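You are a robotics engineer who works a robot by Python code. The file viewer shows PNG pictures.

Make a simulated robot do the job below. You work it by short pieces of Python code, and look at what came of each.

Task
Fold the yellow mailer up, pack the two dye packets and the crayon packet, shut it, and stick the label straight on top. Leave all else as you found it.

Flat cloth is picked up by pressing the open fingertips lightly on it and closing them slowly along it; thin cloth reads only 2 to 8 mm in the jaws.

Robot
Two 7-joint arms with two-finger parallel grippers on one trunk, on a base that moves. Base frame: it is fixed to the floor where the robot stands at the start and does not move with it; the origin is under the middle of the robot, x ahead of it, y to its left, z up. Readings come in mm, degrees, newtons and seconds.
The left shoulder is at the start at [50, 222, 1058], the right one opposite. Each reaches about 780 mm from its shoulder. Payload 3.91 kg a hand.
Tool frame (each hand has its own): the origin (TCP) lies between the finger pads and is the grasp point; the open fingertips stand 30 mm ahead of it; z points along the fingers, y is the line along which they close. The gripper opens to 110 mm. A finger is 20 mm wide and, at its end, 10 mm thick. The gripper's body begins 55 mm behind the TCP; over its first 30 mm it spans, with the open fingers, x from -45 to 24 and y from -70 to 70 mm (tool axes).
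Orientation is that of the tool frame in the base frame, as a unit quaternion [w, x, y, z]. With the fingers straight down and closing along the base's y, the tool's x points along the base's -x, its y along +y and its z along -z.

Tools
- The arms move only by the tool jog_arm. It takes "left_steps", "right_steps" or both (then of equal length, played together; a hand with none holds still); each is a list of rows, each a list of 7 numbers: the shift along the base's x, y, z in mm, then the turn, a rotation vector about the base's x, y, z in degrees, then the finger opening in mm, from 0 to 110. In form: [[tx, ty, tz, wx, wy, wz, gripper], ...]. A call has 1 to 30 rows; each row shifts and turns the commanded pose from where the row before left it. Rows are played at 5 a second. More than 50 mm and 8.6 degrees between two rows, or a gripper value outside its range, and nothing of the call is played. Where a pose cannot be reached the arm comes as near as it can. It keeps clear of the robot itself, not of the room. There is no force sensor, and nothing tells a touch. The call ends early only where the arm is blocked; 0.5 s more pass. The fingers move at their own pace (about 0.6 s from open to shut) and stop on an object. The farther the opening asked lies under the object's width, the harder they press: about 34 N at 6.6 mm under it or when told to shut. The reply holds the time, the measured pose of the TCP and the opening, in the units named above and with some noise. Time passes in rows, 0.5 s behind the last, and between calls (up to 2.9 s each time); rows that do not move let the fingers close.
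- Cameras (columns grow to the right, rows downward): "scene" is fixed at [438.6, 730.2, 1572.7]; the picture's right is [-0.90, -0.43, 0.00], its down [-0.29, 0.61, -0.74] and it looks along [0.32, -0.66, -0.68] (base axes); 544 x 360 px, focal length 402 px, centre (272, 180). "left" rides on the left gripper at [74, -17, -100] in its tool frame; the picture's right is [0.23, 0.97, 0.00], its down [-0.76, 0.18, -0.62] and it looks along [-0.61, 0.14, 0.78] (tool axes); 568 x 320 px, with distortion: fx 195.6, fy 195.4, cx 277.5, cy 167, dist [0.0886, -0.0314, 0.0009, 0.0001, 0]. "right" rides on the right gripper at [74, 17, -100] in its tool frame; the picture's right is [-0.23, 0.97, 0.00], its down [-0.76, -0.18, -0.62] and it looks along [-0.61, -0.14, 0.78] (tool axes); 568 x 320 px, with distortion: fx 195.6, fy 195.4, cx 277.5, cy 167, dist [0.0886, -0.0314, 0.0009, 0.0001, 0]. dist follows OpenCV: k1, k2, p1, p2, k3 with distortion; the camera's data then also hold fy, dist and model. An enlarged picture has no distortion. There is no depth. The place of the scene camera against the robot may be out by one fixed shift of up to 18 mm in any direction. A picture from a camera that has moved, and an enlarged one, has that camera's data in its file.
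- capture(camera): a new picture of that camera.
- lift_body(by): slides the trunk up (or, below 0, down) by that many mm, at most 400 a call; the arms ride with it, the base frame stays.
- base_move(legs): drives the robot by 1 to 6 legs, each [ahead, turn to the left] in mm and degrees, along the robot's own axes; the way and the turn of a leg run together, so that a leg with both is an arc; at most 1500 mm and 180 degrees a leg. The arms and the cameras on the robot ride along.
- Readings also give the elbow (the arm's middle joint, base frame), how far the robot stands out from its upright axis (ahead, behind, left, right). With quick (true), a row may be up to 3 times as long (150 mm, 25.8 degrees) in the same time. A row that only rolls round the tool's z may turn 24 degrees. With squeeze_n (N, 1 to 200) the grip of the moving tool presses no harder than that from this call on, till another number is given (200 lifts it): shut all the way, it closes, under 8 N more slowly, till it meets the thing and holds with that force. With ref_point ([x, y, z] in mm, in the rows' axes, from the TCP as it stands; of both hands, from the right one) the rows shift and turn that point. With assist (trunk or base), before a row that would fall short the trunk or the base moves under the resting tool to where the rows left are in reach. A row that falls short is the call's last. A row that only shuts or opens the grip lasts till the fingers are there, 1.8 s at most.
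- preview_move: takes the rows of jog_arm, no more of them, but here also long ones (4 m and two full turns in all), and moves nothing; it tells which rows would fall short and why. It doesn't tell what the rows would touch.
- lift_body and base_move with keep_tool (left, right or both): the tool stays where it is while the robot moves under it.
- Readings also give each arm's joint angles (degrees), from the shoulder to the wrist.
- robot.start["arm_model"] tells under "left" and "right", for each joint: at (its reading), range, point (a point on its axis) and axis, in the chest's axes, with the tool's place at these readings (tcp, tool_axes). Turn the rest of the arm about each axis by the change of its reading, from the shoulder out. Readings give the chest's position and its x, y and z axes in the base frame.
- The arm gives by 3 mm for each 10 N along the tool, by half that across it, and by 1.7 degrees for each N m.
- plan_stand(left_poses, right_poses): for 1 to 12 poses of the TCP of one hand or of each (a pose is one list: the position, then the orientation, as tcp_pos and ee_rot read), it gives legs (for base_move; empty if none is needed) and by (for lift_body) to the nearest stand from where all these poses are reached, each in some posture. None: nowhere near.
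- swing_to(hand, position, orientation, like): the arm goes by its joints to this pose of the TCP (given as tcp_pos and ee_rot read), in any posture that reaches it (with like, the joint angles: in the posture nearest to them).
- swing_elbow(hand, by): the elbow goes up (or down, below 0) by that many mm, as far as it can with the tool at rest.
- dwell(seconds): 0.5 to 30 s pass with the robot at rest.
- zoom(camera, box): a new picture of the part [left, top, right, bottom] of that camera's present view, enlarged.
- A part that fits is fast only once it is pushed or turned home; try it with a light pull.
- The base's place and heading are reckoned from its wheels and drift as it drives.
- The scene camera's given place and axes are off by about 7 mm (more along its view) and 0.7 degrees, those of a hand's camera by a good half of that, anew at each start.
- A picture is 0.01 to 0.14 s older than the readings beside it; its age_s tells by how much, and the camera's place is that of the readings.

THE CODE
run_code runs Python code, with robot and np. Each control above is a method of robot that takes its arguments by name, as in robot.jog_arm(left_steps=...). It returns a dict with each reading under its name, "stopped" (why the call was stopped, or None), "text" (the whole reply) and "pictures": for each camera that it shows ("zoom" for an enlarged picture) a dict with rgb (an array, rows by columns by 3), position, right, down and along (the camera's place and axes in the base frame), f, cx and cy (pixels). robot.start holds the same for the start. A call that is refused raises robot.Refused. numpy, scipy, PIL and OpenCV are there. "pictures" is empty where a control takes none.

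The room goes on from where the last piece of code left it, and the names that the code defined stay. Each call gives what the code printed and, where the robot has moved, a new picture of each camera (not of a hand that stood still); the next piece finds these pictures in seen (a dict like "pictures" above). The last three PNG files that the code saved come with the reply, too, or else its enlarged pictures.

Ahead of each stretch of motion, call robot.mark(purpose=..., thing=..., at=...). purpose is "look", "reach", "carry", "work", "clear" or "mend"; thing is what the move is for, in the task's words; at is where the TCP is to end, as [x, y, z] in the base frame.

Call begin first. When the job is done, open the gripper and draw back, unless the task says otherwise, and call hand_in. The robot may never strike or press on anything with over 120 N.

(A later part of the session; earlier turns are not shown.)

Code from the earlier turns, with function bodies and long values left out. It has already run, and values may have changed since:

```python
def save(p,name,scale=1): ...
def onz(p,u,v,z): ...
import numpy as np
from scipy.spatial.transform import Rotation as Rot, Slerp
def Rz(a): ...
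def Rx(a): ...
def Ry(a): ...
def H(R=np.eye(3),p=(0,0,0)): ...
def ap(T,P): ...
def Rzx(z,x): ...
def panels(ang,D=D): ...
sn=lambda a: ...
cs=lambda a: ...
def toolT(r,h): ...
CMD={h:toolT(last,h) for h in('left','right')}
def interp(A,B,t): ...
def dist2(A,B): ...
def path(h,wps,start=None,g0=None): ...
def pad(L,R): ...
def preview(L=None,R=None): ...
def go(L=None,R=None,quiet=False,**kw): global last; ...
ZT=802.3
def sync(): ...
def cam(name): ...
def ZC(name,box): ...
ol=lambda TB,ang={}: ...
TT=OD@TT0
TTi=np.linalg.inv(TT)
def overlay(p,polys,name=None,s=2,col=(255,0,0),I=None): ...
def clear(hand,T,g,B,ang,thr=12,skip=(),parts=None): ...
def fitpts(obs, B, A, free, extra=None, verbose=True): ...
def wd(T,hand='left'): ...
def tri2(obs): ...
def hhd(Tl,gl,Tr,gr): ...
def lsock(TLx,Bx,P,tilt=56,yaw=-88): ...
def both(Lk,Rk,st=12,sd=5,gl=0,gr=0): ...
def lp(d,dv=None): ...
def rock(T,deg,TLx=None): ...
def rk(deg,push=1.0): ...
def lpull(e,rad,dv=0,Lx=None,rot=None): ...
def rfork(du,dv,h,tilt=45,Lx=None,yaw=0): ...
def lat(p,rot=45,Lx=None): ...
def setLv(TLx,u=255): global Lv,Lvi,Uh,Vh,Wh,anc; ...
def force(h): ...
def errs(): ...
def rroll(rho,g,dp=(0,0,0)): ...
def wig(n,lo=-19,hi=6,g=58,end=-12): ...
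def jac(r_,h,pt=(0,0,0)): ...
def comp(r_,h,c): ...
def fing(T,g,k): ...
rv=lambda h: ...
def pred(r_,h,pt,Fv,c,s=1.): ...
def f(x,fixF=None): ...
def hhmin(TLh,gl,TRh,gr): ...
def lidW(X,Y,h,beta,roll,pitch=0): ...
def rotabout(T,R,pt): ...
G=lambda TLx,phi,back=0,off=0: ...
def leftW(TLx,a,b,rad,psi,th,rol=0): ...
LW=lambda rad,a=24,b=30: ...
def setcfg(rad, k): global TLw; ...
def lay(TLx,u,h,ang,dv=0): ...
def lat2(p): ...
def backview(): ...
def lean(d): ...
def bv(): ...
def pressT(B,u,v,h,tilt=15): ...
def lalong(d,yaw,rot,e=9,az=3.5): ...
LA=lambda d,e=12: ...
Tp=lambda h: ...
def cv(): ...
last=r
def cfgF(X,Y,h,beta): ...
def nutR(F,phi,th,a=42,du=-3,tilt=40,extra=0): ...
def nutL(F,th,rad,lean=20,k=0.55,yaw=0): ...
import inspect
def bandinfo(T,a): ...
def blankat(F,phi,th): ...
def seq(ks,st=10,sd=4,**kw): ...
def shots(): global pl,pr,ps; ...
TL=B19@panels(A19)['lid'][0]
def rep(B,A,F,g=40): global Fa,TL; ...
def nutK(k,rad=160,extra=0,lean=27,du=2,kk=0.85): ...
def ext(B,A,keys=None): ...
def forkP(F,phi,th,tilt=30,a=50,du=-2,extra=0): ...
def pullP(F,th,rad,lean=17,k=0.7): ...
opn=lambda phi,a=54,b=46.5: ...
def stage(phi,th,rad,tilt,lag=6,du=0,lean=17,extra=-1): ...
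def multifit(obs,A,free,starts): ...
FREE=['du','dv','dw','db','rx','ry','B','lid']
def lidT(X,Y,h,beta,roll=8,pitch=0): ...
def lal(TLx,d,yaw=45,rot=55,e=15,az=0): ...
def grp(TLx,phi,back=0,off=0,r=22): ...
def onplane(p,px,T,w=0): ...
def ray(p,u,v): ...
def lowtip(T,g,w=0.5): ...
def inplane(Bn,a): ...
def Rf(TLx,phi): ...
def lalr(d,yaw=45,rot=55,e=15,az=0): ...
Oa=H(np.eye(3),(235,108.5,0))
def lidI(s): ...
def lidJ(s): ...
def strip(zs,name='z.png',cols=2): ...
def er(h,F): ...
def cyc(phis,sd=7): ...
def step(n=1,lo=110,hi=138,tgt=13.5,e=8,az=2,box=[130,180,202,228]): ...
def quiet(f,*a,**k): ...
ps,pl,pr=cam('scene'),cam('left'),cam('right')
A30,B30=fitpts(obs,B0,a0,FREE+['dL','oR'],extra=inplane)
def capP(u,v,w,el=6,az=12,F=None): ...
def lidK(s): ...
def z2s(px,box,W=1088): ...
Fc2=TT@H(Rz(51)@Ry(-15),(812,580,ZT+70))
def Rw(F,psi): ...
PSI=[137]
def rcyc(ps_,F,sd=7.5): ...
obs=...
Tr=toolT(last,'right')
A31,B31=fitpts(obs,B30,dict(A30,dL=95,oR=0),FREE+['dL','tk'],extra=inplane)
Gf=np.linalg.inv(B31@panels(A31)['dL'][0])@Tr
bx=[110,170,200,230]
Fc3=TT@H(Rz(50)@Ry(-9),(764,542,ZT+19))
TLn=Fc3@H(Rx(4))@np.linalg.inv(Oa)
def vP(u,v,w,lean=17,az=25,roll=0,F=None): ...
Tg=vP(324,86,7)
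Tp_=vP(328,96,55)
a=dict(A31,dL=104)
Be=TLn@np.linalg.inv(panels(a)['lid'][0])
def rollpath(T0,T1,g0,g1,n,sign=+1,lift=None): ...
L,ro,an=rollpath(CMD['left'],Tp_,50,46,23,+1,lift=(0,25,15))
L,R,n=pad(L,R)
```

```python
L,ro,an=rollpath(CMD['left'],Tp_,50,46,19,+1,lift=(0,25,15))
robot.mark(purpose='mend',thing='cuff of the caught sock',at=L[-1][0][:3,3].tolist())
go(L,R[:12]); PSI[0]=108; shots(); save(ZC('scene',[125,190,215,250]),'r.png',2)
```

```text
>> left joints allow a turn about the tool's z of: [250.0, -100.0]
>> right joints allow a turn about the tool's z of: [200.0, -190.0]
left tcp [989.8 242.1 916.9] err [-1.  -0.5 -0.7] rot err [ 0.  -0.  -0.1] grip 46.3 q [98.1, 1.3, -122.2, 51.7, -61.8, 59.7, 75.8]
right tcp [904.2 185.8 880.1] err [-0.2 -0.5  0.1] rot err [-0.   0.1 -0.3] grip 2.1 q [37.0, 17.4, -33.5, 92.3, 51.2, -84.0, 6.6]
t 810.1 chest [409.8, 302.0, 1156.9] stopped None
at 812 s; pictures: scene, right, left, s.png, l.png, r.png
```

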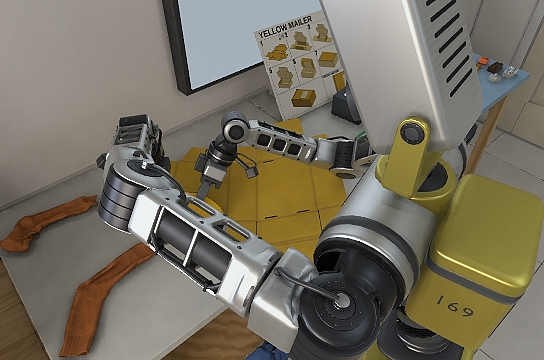

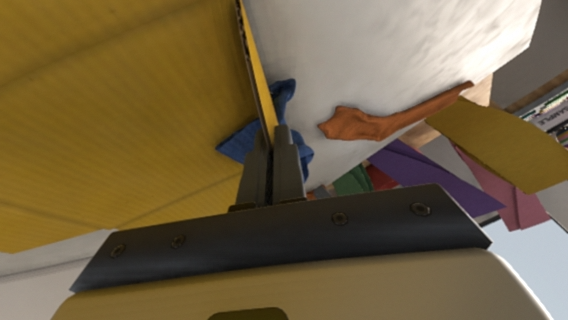

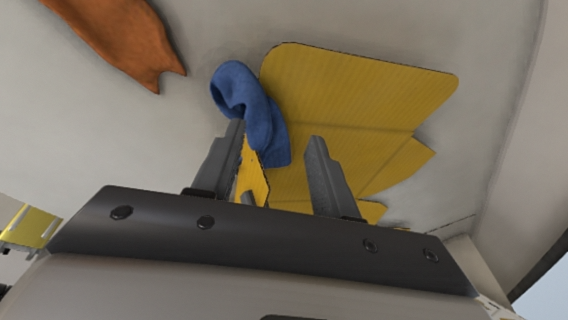

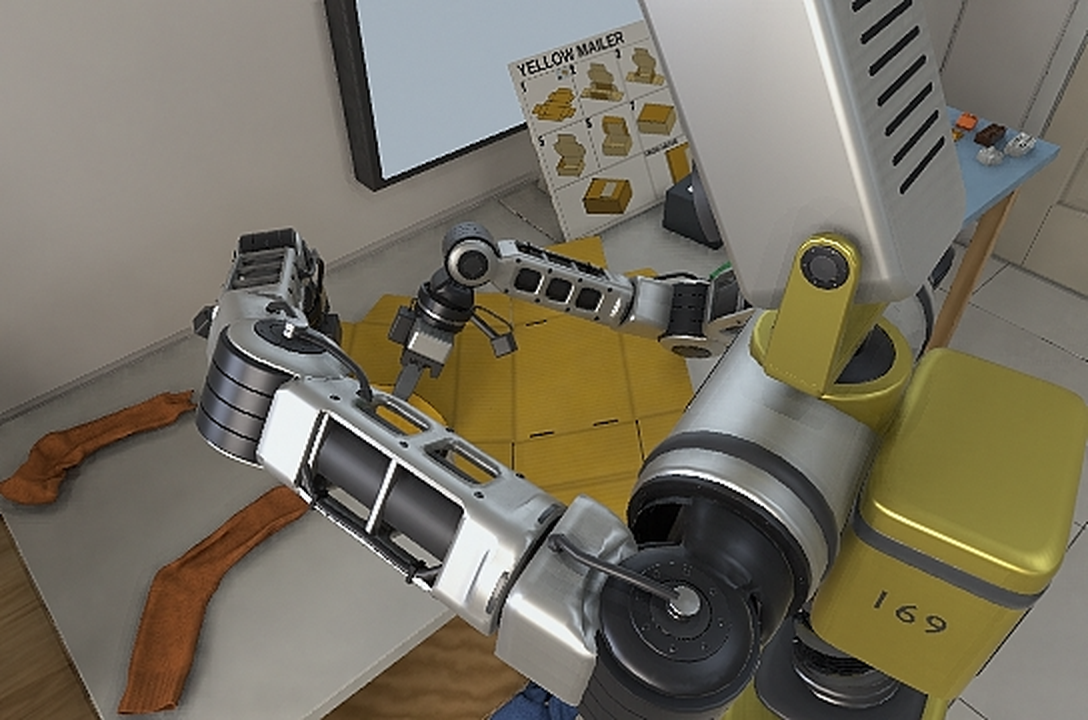

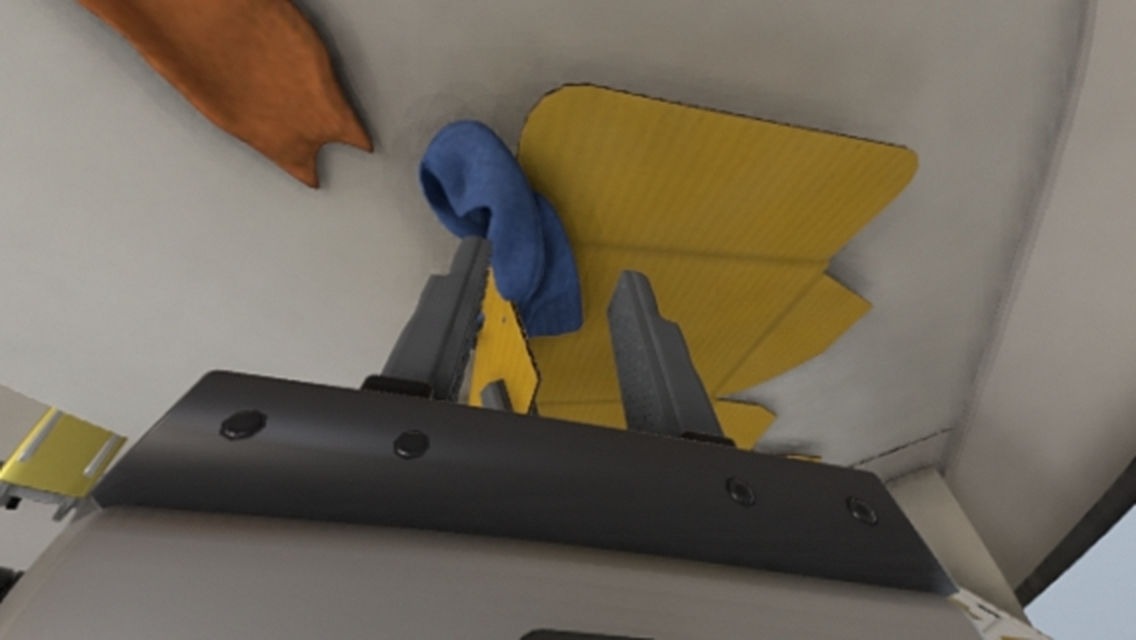

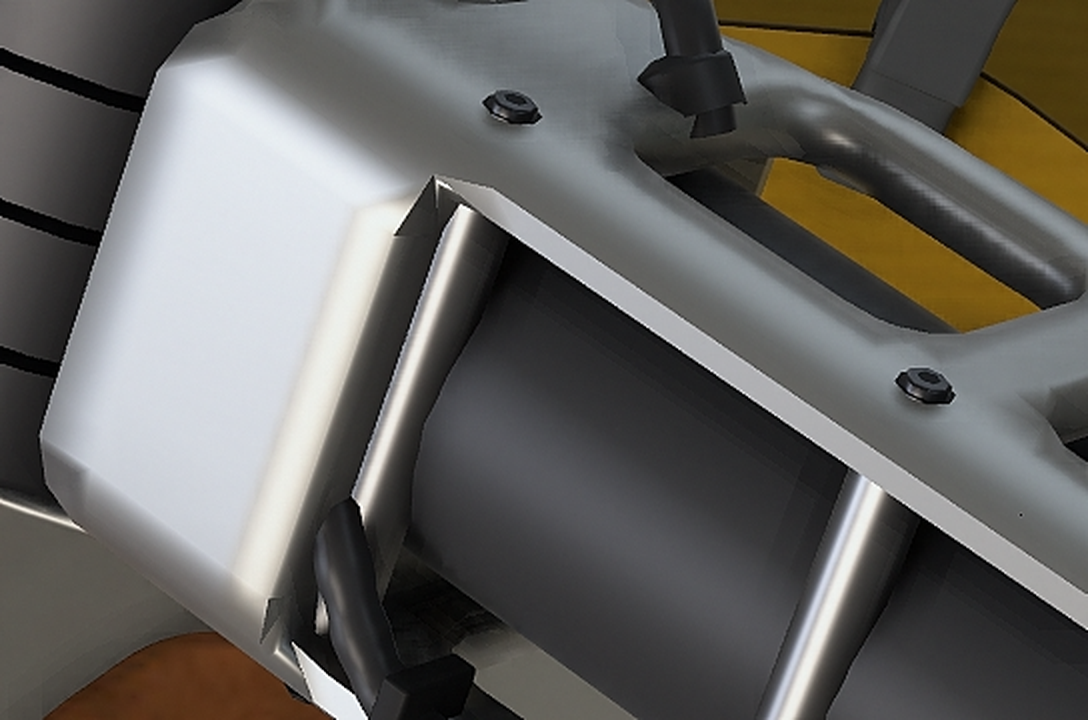

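```python
obs=[(ps,(541,436),'base',(40.4,111.5)),(ps,(606,423),'base',(-40.4,111.5)),(ps,(599,236),'iR',(-71,-280)),(ps,(386,294),'dR',(275.5,-177)),
(pl,(828,262),'lid',(305,-108.5)),(pl,(872,306),'dR',(275.5,-177)),(pl,(539,378),'dL',(275.5,177)),(pl,(717,398),'lid',(156.5,-108.5)),(pl,(914,152),'tk',(372,-100)),(pl,(556,88),'tk',(372,100))]
Tr=toolT(last,'right')
A32,B32=fitpts(obs,TLn@np.linalg.inv(panels(A31)['lid'][0]),A31,FREE+['dL','tk'],extra=inplane)
rep(B32,A32,Fc3); TLn=TL.copy()
for px,w_ in[((500,230),25),((545,230),12),((575,250),3),((490,170),22),((530,175),5),((580,330),3),((530,335),3)]: print(px,onplane(pl,px,TL,w_).round(0))
```

```text
{'du': 1.2, 'dv': -0.1, 'dw': -4.6, 'db': -0.9, 'rx': -1.2, 'ry': -0.6, 'B': 34.5, 'lid': -6.5, 'dL': 103.1, 'tk': 2.4} res [  2.  -0.  -3.  -5.   0.   6.   0.   1.   2.   2.   1.  -4.   3.  -1.  -3.   1.   0.   6. -15.  -1.  -2.  -2.   3.]
anchor [764.9 540.3 821.2] rel F [ 2.6  2.4 -0.1] [-0.7 -1.8  0. ]
(np.float64(117.0), [-0.73, -0.21, 0.65]) left tip in lid [326.4 100.4  72.4]
tip [[224.0, 102.0, 32.0], [243.0, 100.0, 40.0]]
tip [[224.0, 100.0, 32.0], [243.0, 98.0, 39.0]]
(500, 230) [323. 112.  25.]
(545, 230) [318.  89.  12.]
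(575, 250) [303.  67.   3.]
(490, 170) [346. 118.  22.]
(530, 175) [339.  99.   5.]
(580, 330) [244.  47.   3.]
(530, 335) [239.  80.   3.]
at 812 s; pictures: none, as the robot has not moved
```

```python
L=path('left',[(vP(325,97,30),50,14),(vP(324,97,6),48,9),(None,24,9),(None,0,9),(None,0,9),(None,0,9),(vP(345,103,30),0,10),(vP(362,118,55),0,10)])
go(L,None,quiet=True); print(er('left',TLn),er('right',TLn)); shots()
```

```text
>> left joints allow a turn about the tool's z of: [240.0, -110.0]
(array([-1.1,  0.3,  1.5]), array([-0.1, -0.1, -0.2]), 4.5) (array([ 1.4, -0.7,  2.9]), array([-2. , -0.1, -0.3]), 6.3)
at 818 s; pictures: scene, right, left, s.png, l.png, r.png
```

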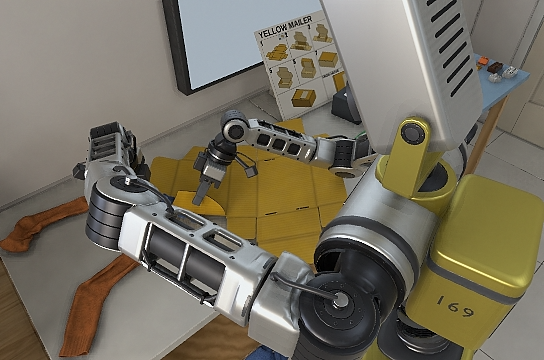

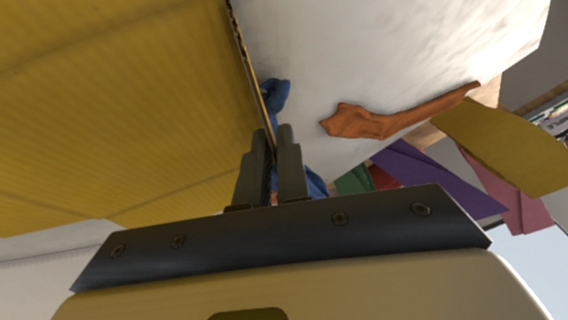

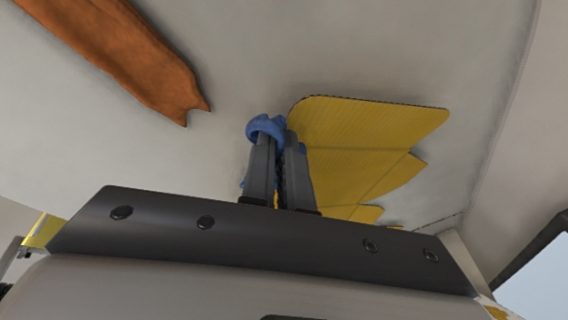

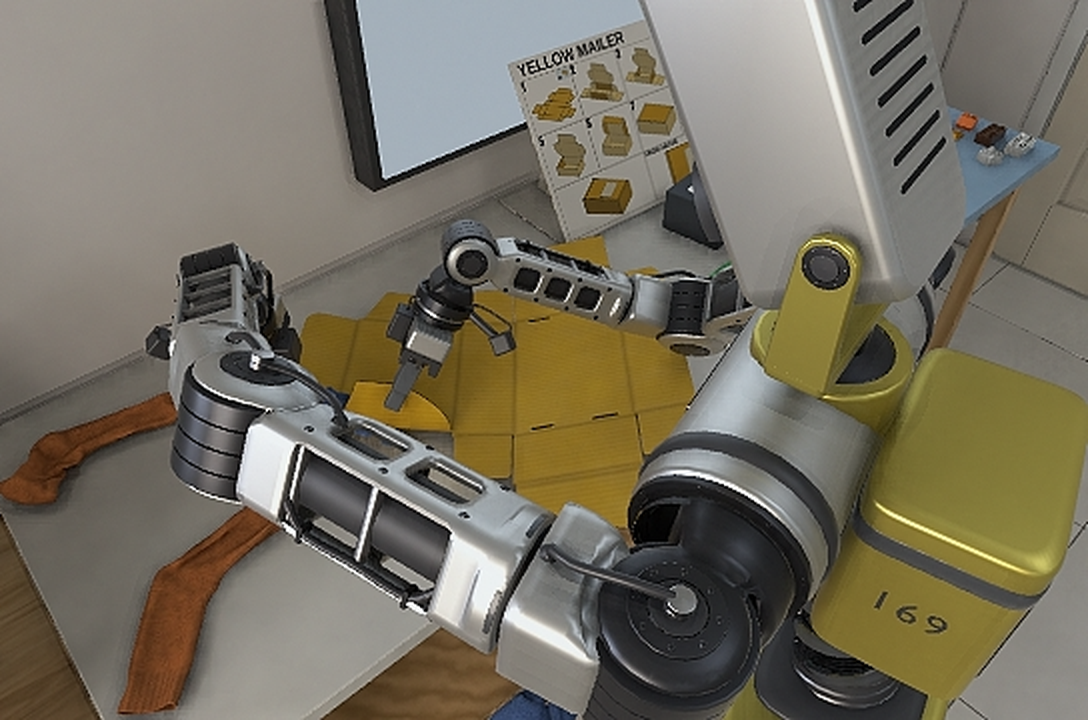

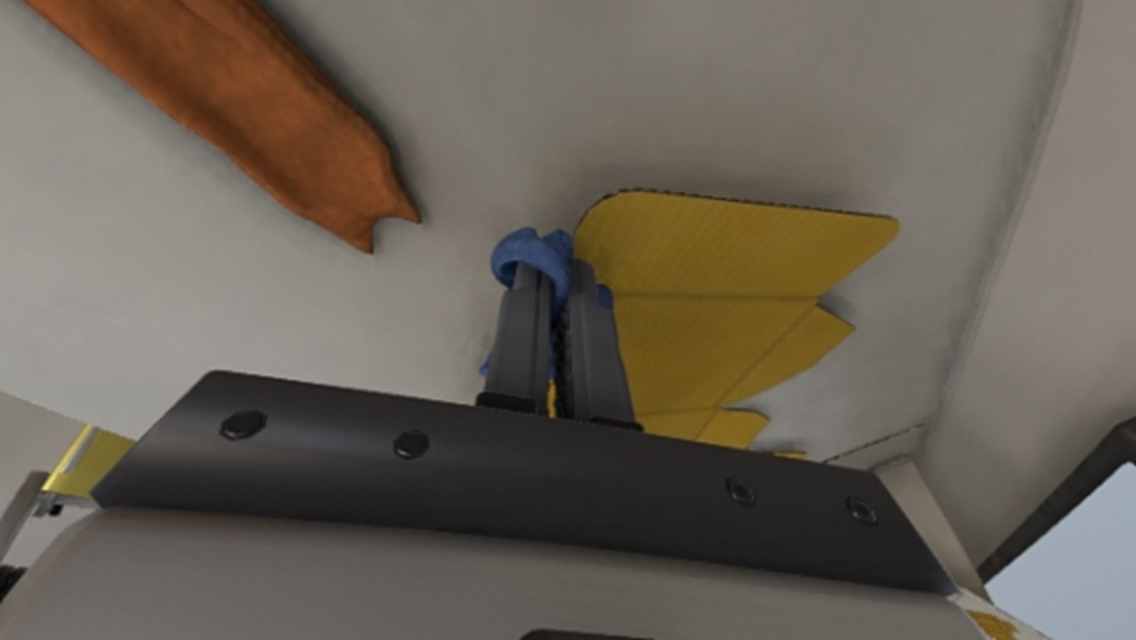

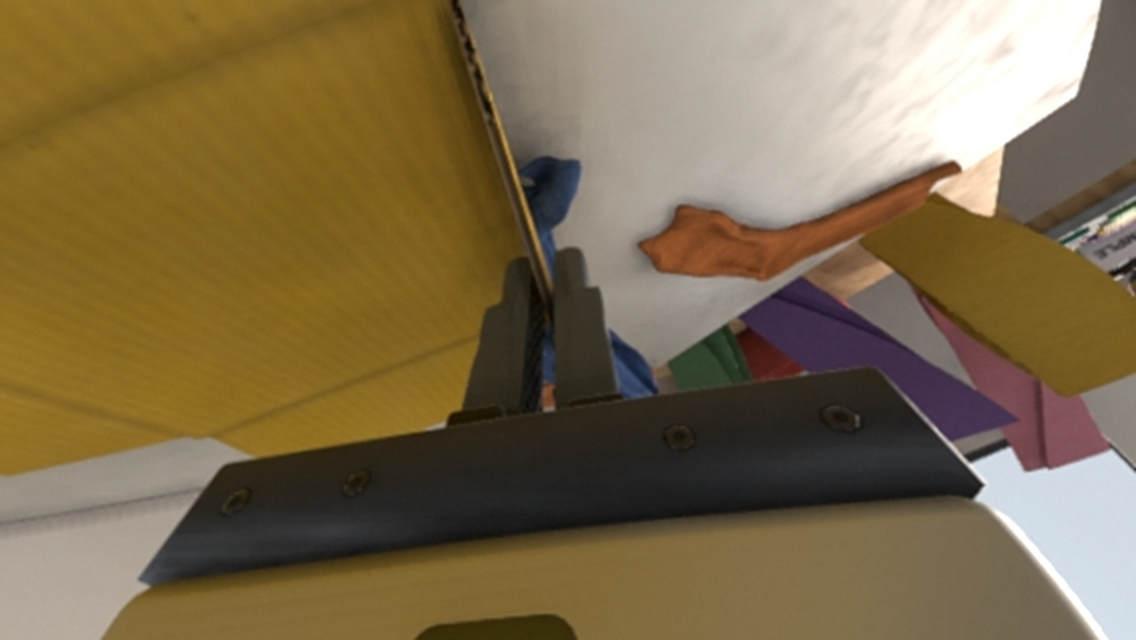

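```python
L=path('left',[(vP(368,140,45),0,12),(vP(372,152,6),0,14)])
go(L,None,quiet=True); print('held',er('left',TLn),er('right',TLn))
go([(CMD['left'],8),(CMD['left'],8)],None,quiet=True); print('8',er('left',TLn),er('right',TLn))
go([(CMD['left'],20),(CMD['left'],34)],None,quiet=True); print('34',er('left',TLn),er('right',TLn))
go(path('left',[(vP(372,160,55),34,17)]),None,quiet=True); print('up',er('left',TLn),er('right',TLn)); shots()
```

```text
>> left joints allow a turn about the tool's z of: [240.0, -110.0]
held (array([-1.4, -2.2, -0.7]), array([-0.4,  0.1, -0.3]), 4.5) (array([ 2. , -0.4,  3.3]), array([-1.9,  0.1, -0.1]), 6.4)
>> left joints allow a turn about the tool's z of: [240.0, -110.0]
8 (array([ 1.1, -0.2, -1. ]), array([ 0.1,  0.1, -0.4]), 8.8) (array([ 0.8, -0.7, -0.4]), array([-0.5,  0.3, -0.1]), 2.2)
>> left joints allow a turn about the tool's z of: [240.0, -110.0]
34 (array([-0.2, -1.3, -1.4]), array([ 0. , -0. , -0.5]), 33.9) (array([ 0.7, -0.4, -0.5]), array([-0.2,  0.2, -0.1]), 2.2)
>> left joints allow a turn about the tool's z of: [240.0, -110.0]
up (array([ 0.7, -0.5, -1.3]), array([ 0. , -0. , -0.5]), 33.9) (array([ 0.9, -0.3, -0.4]), array([-0.2,  0.2, -0.1]), 2.2)
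at 826 s; pictures: scene, right, left, s.png, l.png, r.png
```

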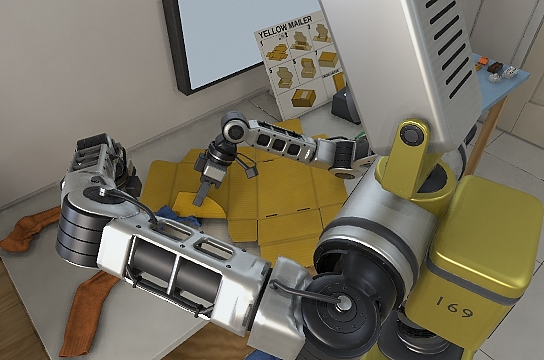

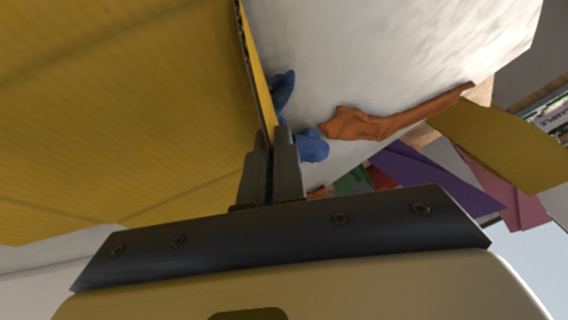

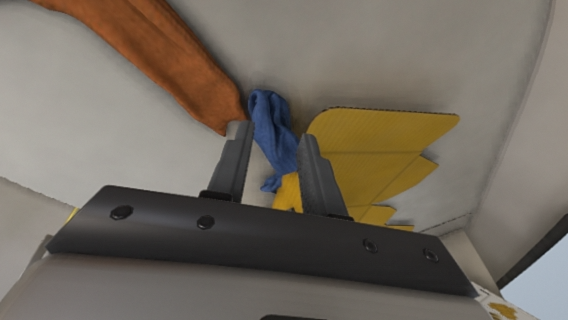

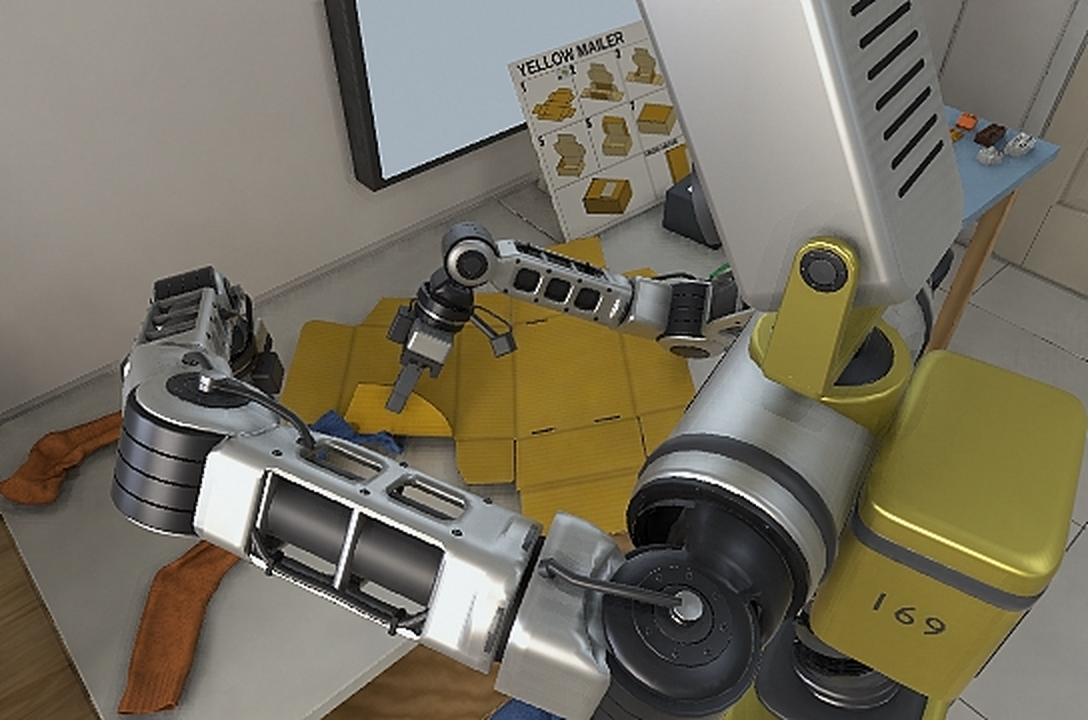

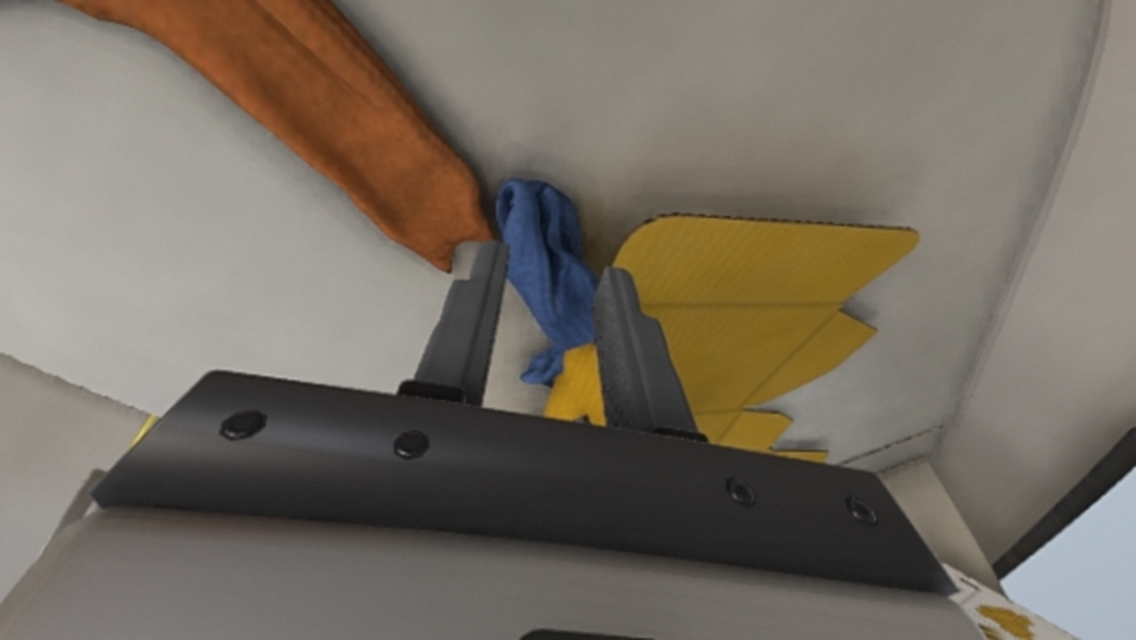

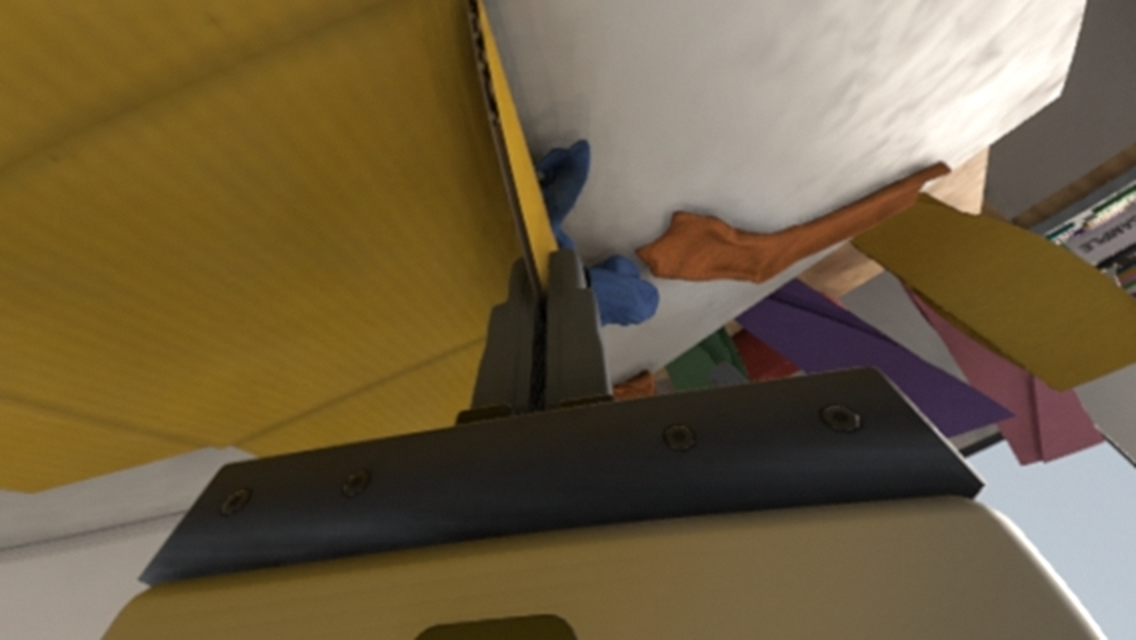

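```python
Pp=onz(pl,538/2,222/2,ZT+8); print(ap(TTi,Pp),ap(np.linalg.inv(TLn),Pp))
Rl=CMD['left'][:3,:3]
def pinP(P,h):
    T=H(Rl,np.array([P[0],P[1],0.])-Rl@np.array([0,0,30.])); zl=ap(T,np.array([(x,y,30.) for x in(-10,10) for y in(-10,10)]))[:,2].min()
    T[2,3]+=ZT+h-zl; return T
L=path('left',[(pinP(Pp,40),0,8),(None,0,8),(pinP(Pp,14),0,13),(pinP(Pp,0),0,5)])
robot.mark(purpose='mend',thing='sock caught in the mailer',at=L[-1][0][:3,3].tolist())
go(L,None,quiet=True); print('pinned',er('left',TLn),er('right',TLn))
zs=[];bx=[140,170,230,230]
for du_,h_ in[(-22,35),(-45,70)]:
    F_=Fc3@H(np.eye(3),(du_,0,0)); F_=H(np.eye(3),(0,0,h_))@F_
    go(None,path('right',[(Rw(F_,108),0,7)]),quiet=True); print(er('left',TLn),er('right',TLn)); zs.append(ZC('scene',bx))
    if np.linalg.norm(er('right',TLn)[0])>8: break
strip(zs); save(cam('left'),'l.png',2); save(cam('right'),'r.png',2)
```

```text
[809.3 649.1 811.3] [345.  143.6 -24.3]
>> left joints allow a turn about the tool's z of: [240.0, -110.0]
pinned (array([ 0.3, -0.8,  3.8]), array([-0. ,  0.1,  0.2]), 0.0) (array([-0.4,  0.3,  1.9]), array([-1.7,  0.6, -0.3]), 3.0)
>> right joints allow a turn about the tool's z of: [200.0, -190.0]
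(array([-0.7, -0.7,  3.6]), array([-0.5, -0.2, -0. ]), 0.0) (array([ 1.4, -0.7, -0.2]), array([-1.5,  0.2,  0.2]), 2.9)
>> right joints allow a turn about the tool's z of: [180.0, -200.0]
(array([-2.1, -0.7,  0.9]), array([-0.1, -0.2, -0.1]), 0.0) (array([-0.8,  0.4,  0.7]), array([-0.9,  0.3, -0.6]), 2.6)
at 834 s; pictures: scene, right, left, z.png, l.png, r.png
```

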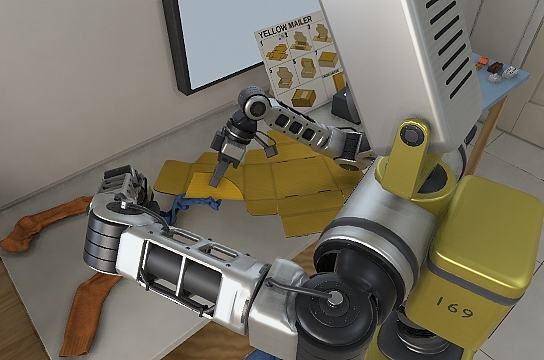

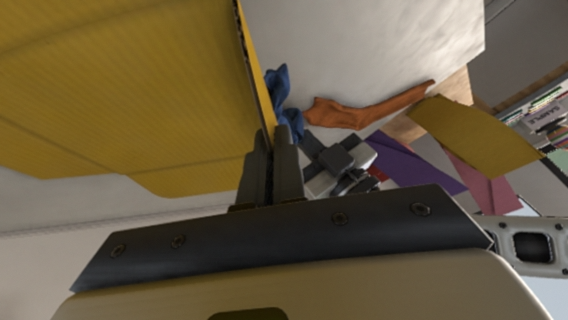

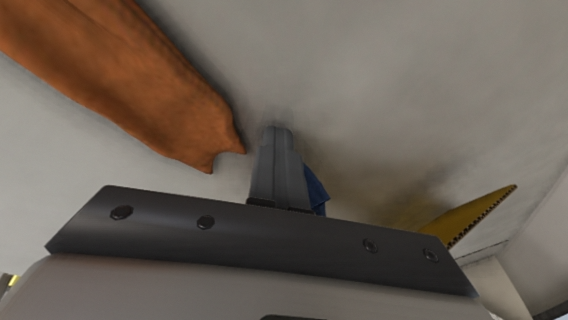

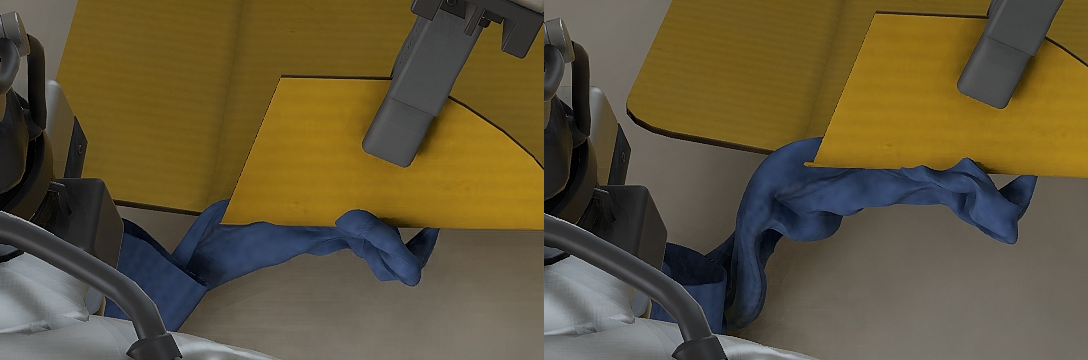

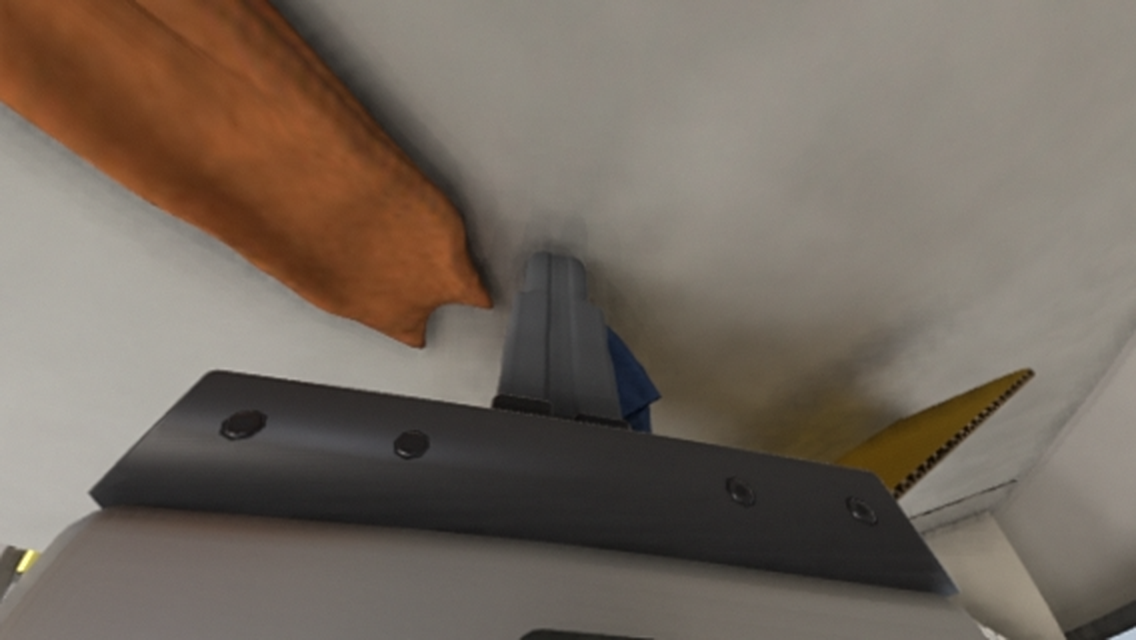

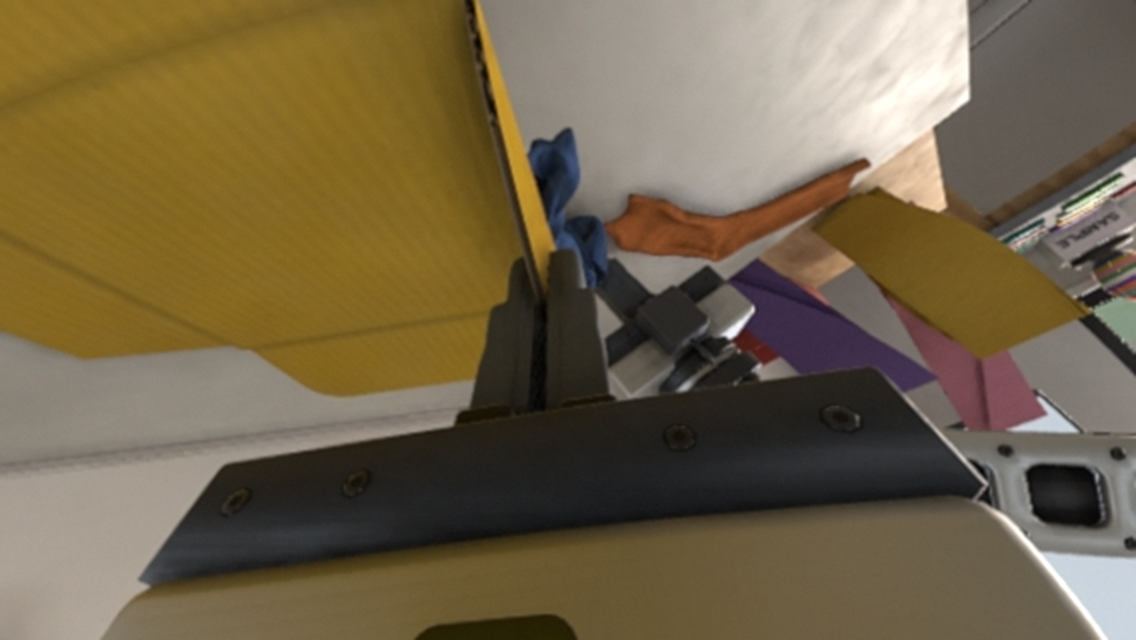

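```python
Fq=F_.copy()
L=path('left',[(pinP(Pp+TT[:3,:3]@np.array([8,12,0.]),22),0,12),(pinP(Pp+TT[:3,:3]@np.array([0,30,0.]),60),70,14)])
go(L,None,quiet=True); print(er('left',TLn),er('right',TLn)); shots(); save(ZC('scene',[140,170,230,230]),'r.png',2)
```

```text
>> left joints allow a turn about the tool's z of: [240.0, -110.0]
(array([ 0.1, -1.3,  1.7]), array([-0.1, -0.3, -0.1]), 69.7) (array([-0.6,  0.6, -0.1]), array([-0.3,  0.2, -0.4]), 2.5)
at 840 s; pictures: scene, left, s.png, l.png, r.png
```

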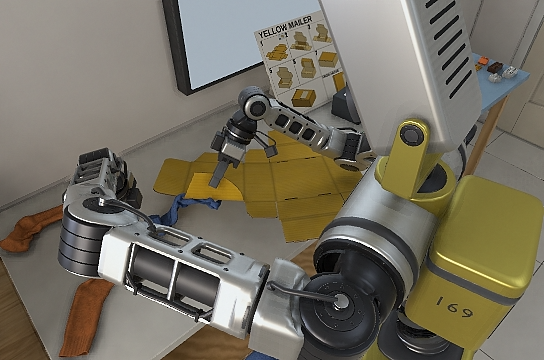

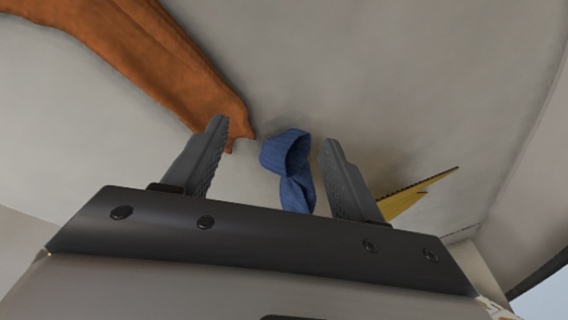

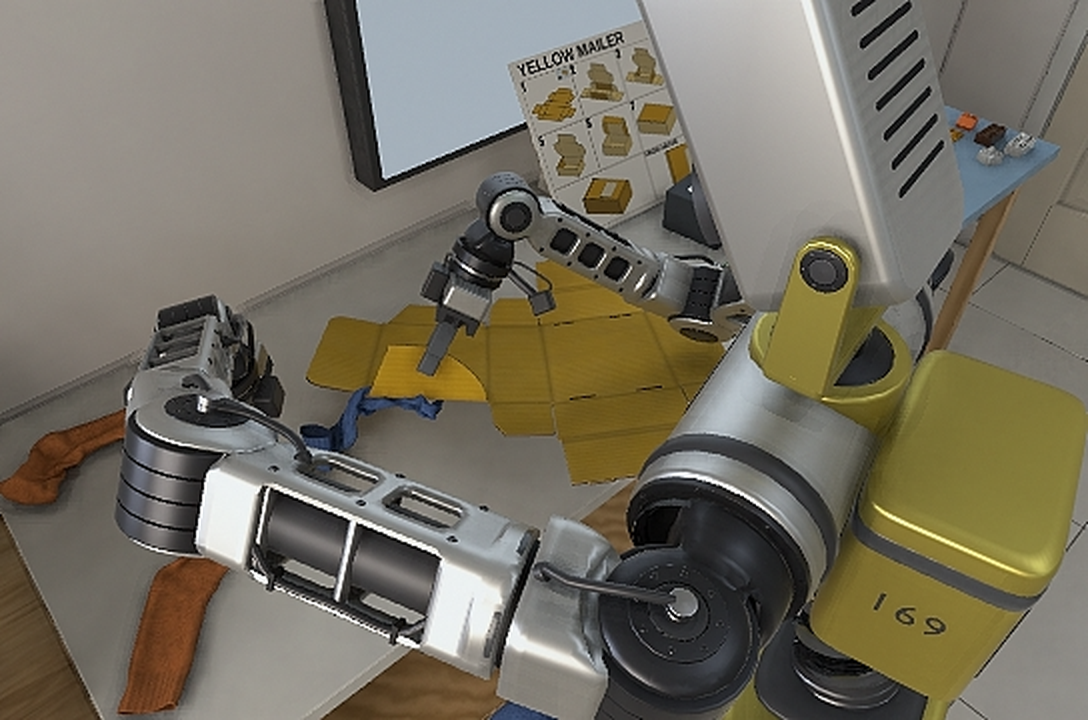

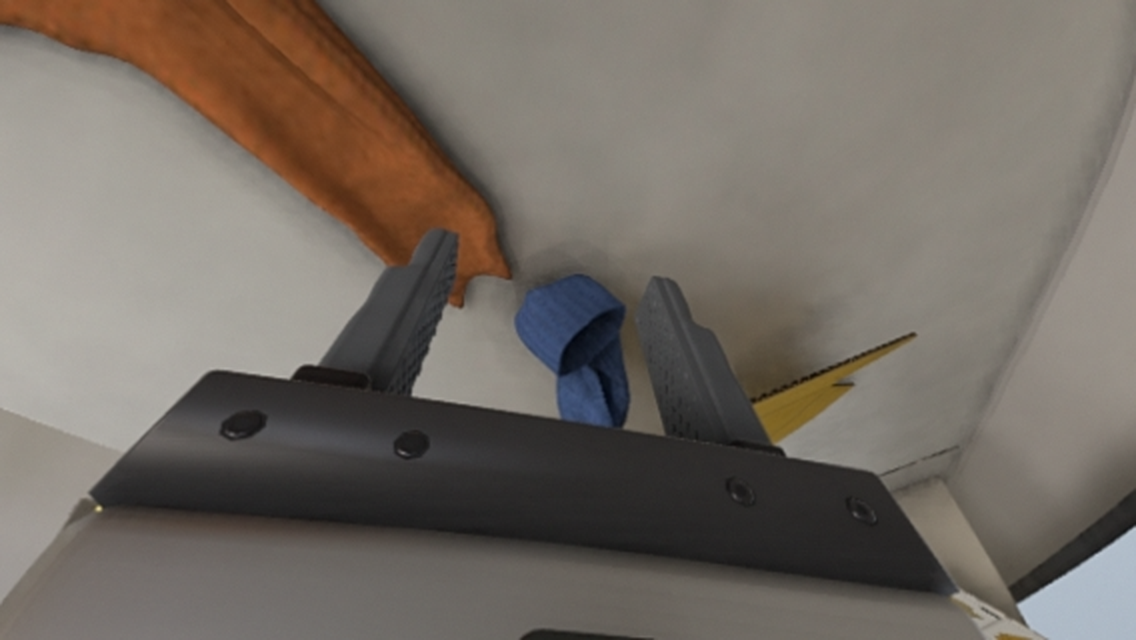

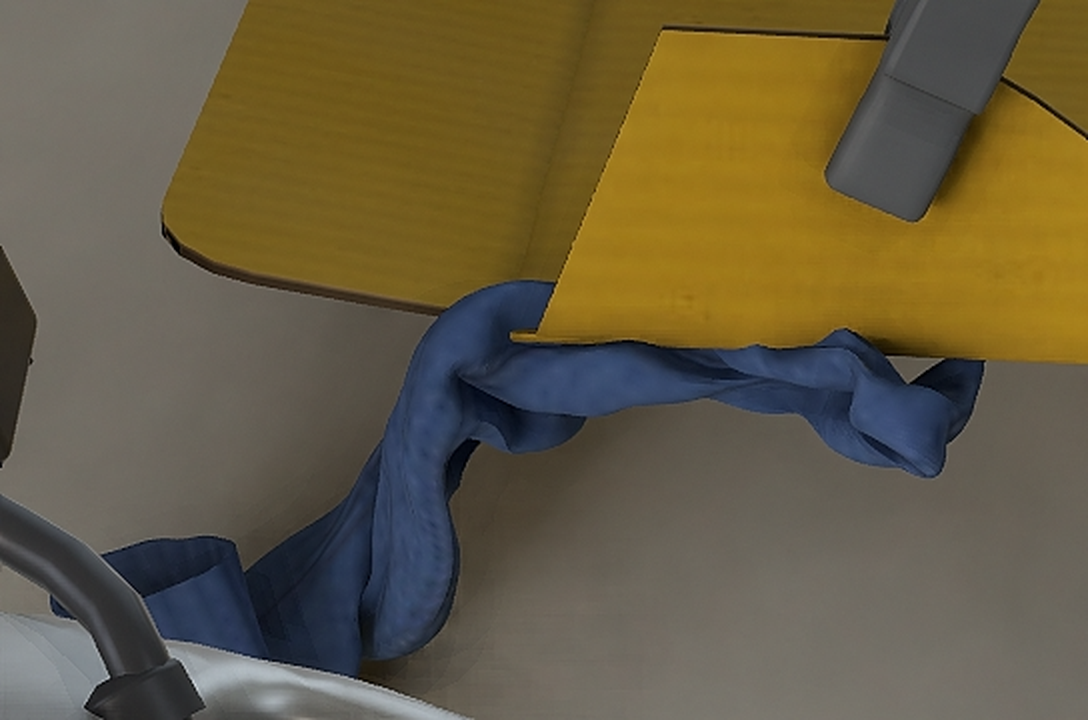

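```python
for px,h_ in[((560,318),14),((590,345),8),((590,400),15)]: print(ap(np.linalg.inv(TLn),onz(pl,px[0]/2,px[1]/2,ZT+h_)),ap(TTi,onz(pl,px[0]/2,px[1]/2,ZT+h_)))
print(ap(TTi,onz(ps,318/2,442/2,ZT+10)))
Pp=onz(pl,570/2,335/2,ZT+9)
Lv0=TT@H(Rz(50),(0,0,0))
Rl=Lv0[:3,:3]@Rzx(-np.array([sn(8),-sn(5),cs(9.4)]),np.array([1.,0,0]))
def pin1(P,h,g=50):
    T=H(Rl,np.array([P[0],P[1],0.])-Rl@np.array([0,g/2+5,30.])); zl=ap(T,np.array([(x,y,30.) for x in(-10,10) for y in(g/2,g/2+10)]))[:,2].min()
    T[2,3]+=ZT+h-zl; return T
TLq=Fq@H(Rx(18))@np.linalg.inv(Oa); a=dict(A32,dL=90);Be=TLq@np.linalg.inv(panels(a)['lid'][0])
print(round(wd(pin1(Pp,0),'left')),clear('left',pin1(Pp,0),50,Be,a,thr=25),hhmin(pin1(Pp,0),50,CMD['right'],2))
L=path('left',[(pin1(Pp,42),50,12,6),(pin1(Pp,16),50,13),(pin1(Pp,-1),50,5)])
go(L,None,quiet=True); print('pinned',er('left',TLn),er('right',TLn)); shots()
```

```text
[310.  137.2 -13.9] [791.4 617.3 817.3]
[283.6 109.6 -15.7] [795.8 579.8 811.3]
[238.6  99.4  -2.9] [774.3 537.5 818.3]
[818.9 617.  813.3]
566 [('f+', 'tk', 12), ('f+', 'table', 1), ('f-', 'table', 6), ('body', 'lid', 1), ('body', 'dL', 7), ('body', 'tk', 0), ('hous', 'dL', 24), ('hous', 'tk', 10)] 70.15159409077225
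>> left joints allow a turn about the tool's z of: [240.0, -100.0]
pinned (array([0.4, 0.6, 2.1]), array([-0.3, -0.1, -0.2]), 50.5) (array([-0.8,  0.6, -0.1]), array([-1.2,  0.7, -0.4]), 2.2)
at 846 s; pictures: scene, left, s.png, l.png, r.png
```

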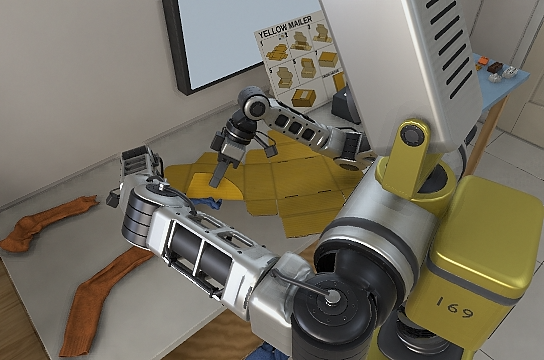

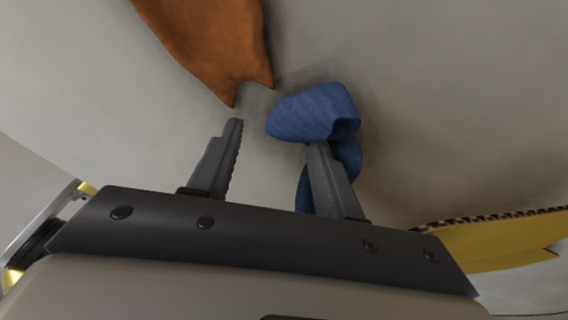

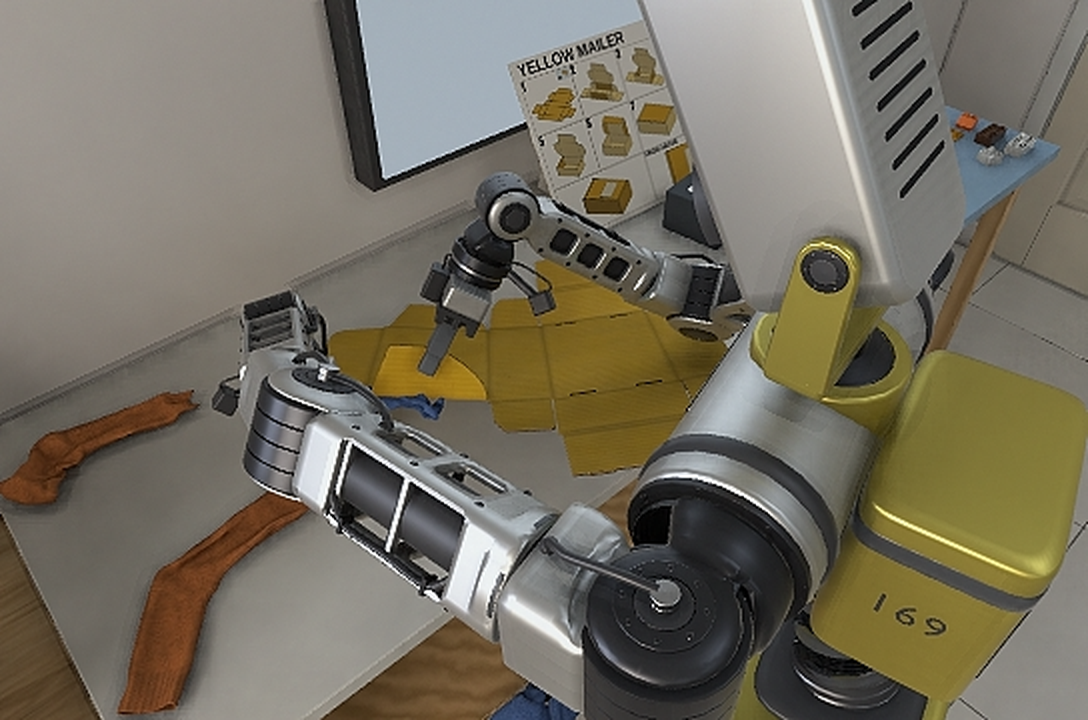

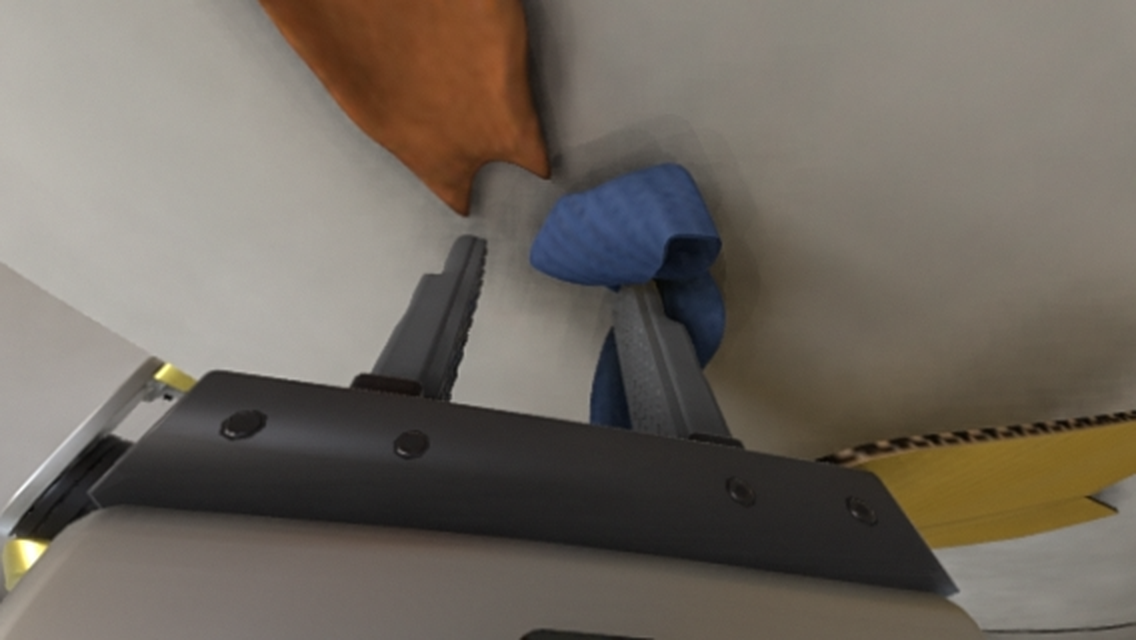

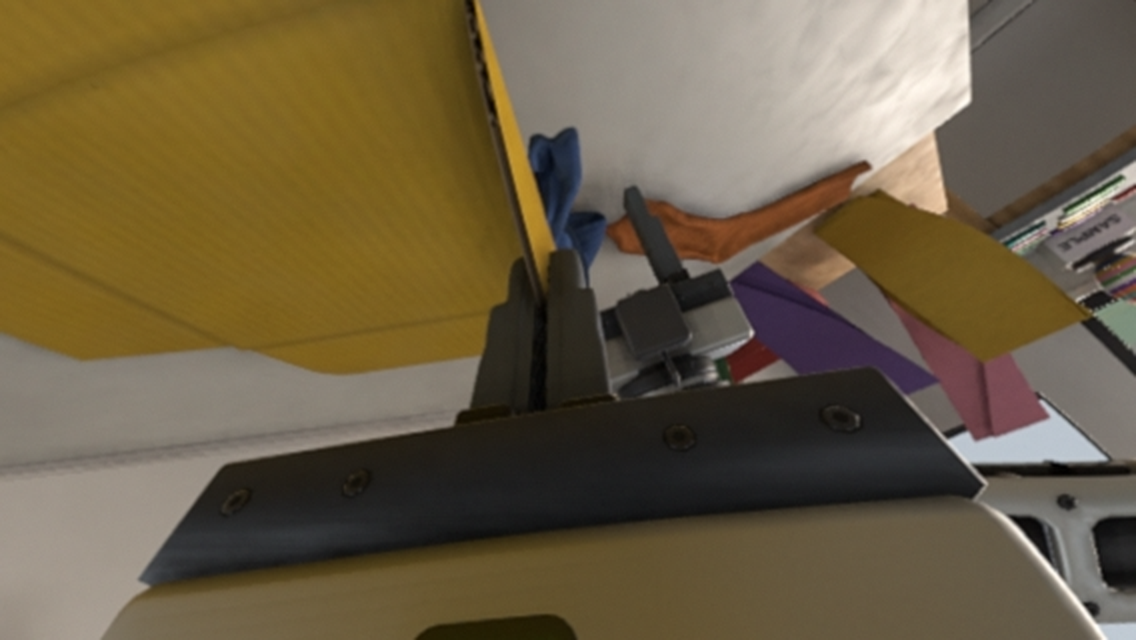

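```python
zs=[ZC('scene',[170,170,260,230])]
Fq2=H(np.eye(3),(0,0,8))@Fq@H(np.eye(3),(-30,-6,0))
go(None,path('right',[(Rw(Fq2,108),0,5)]),quiet=True); print(er('left',TLn),er('right',TLn)); zs.append(ZC('scene',[170,170,260,230]))
strip(zs); save(cam('left'),'l.png',2); save(cam('right'),'r.png',2)
```

```text
>> right joints allow a turn about the tool's z of: [170.0, -190.0]
(array([-0.4, -2.2,  1.9]), array([-0.5, -0. , -0.4]), 50.6) (array([-0.7,  0.1, -0.6]), array([-0.3,  0.2,  0.3]), 2.5)
at 852 s; pictures: scene, right, z.png, l.png, r.png
```

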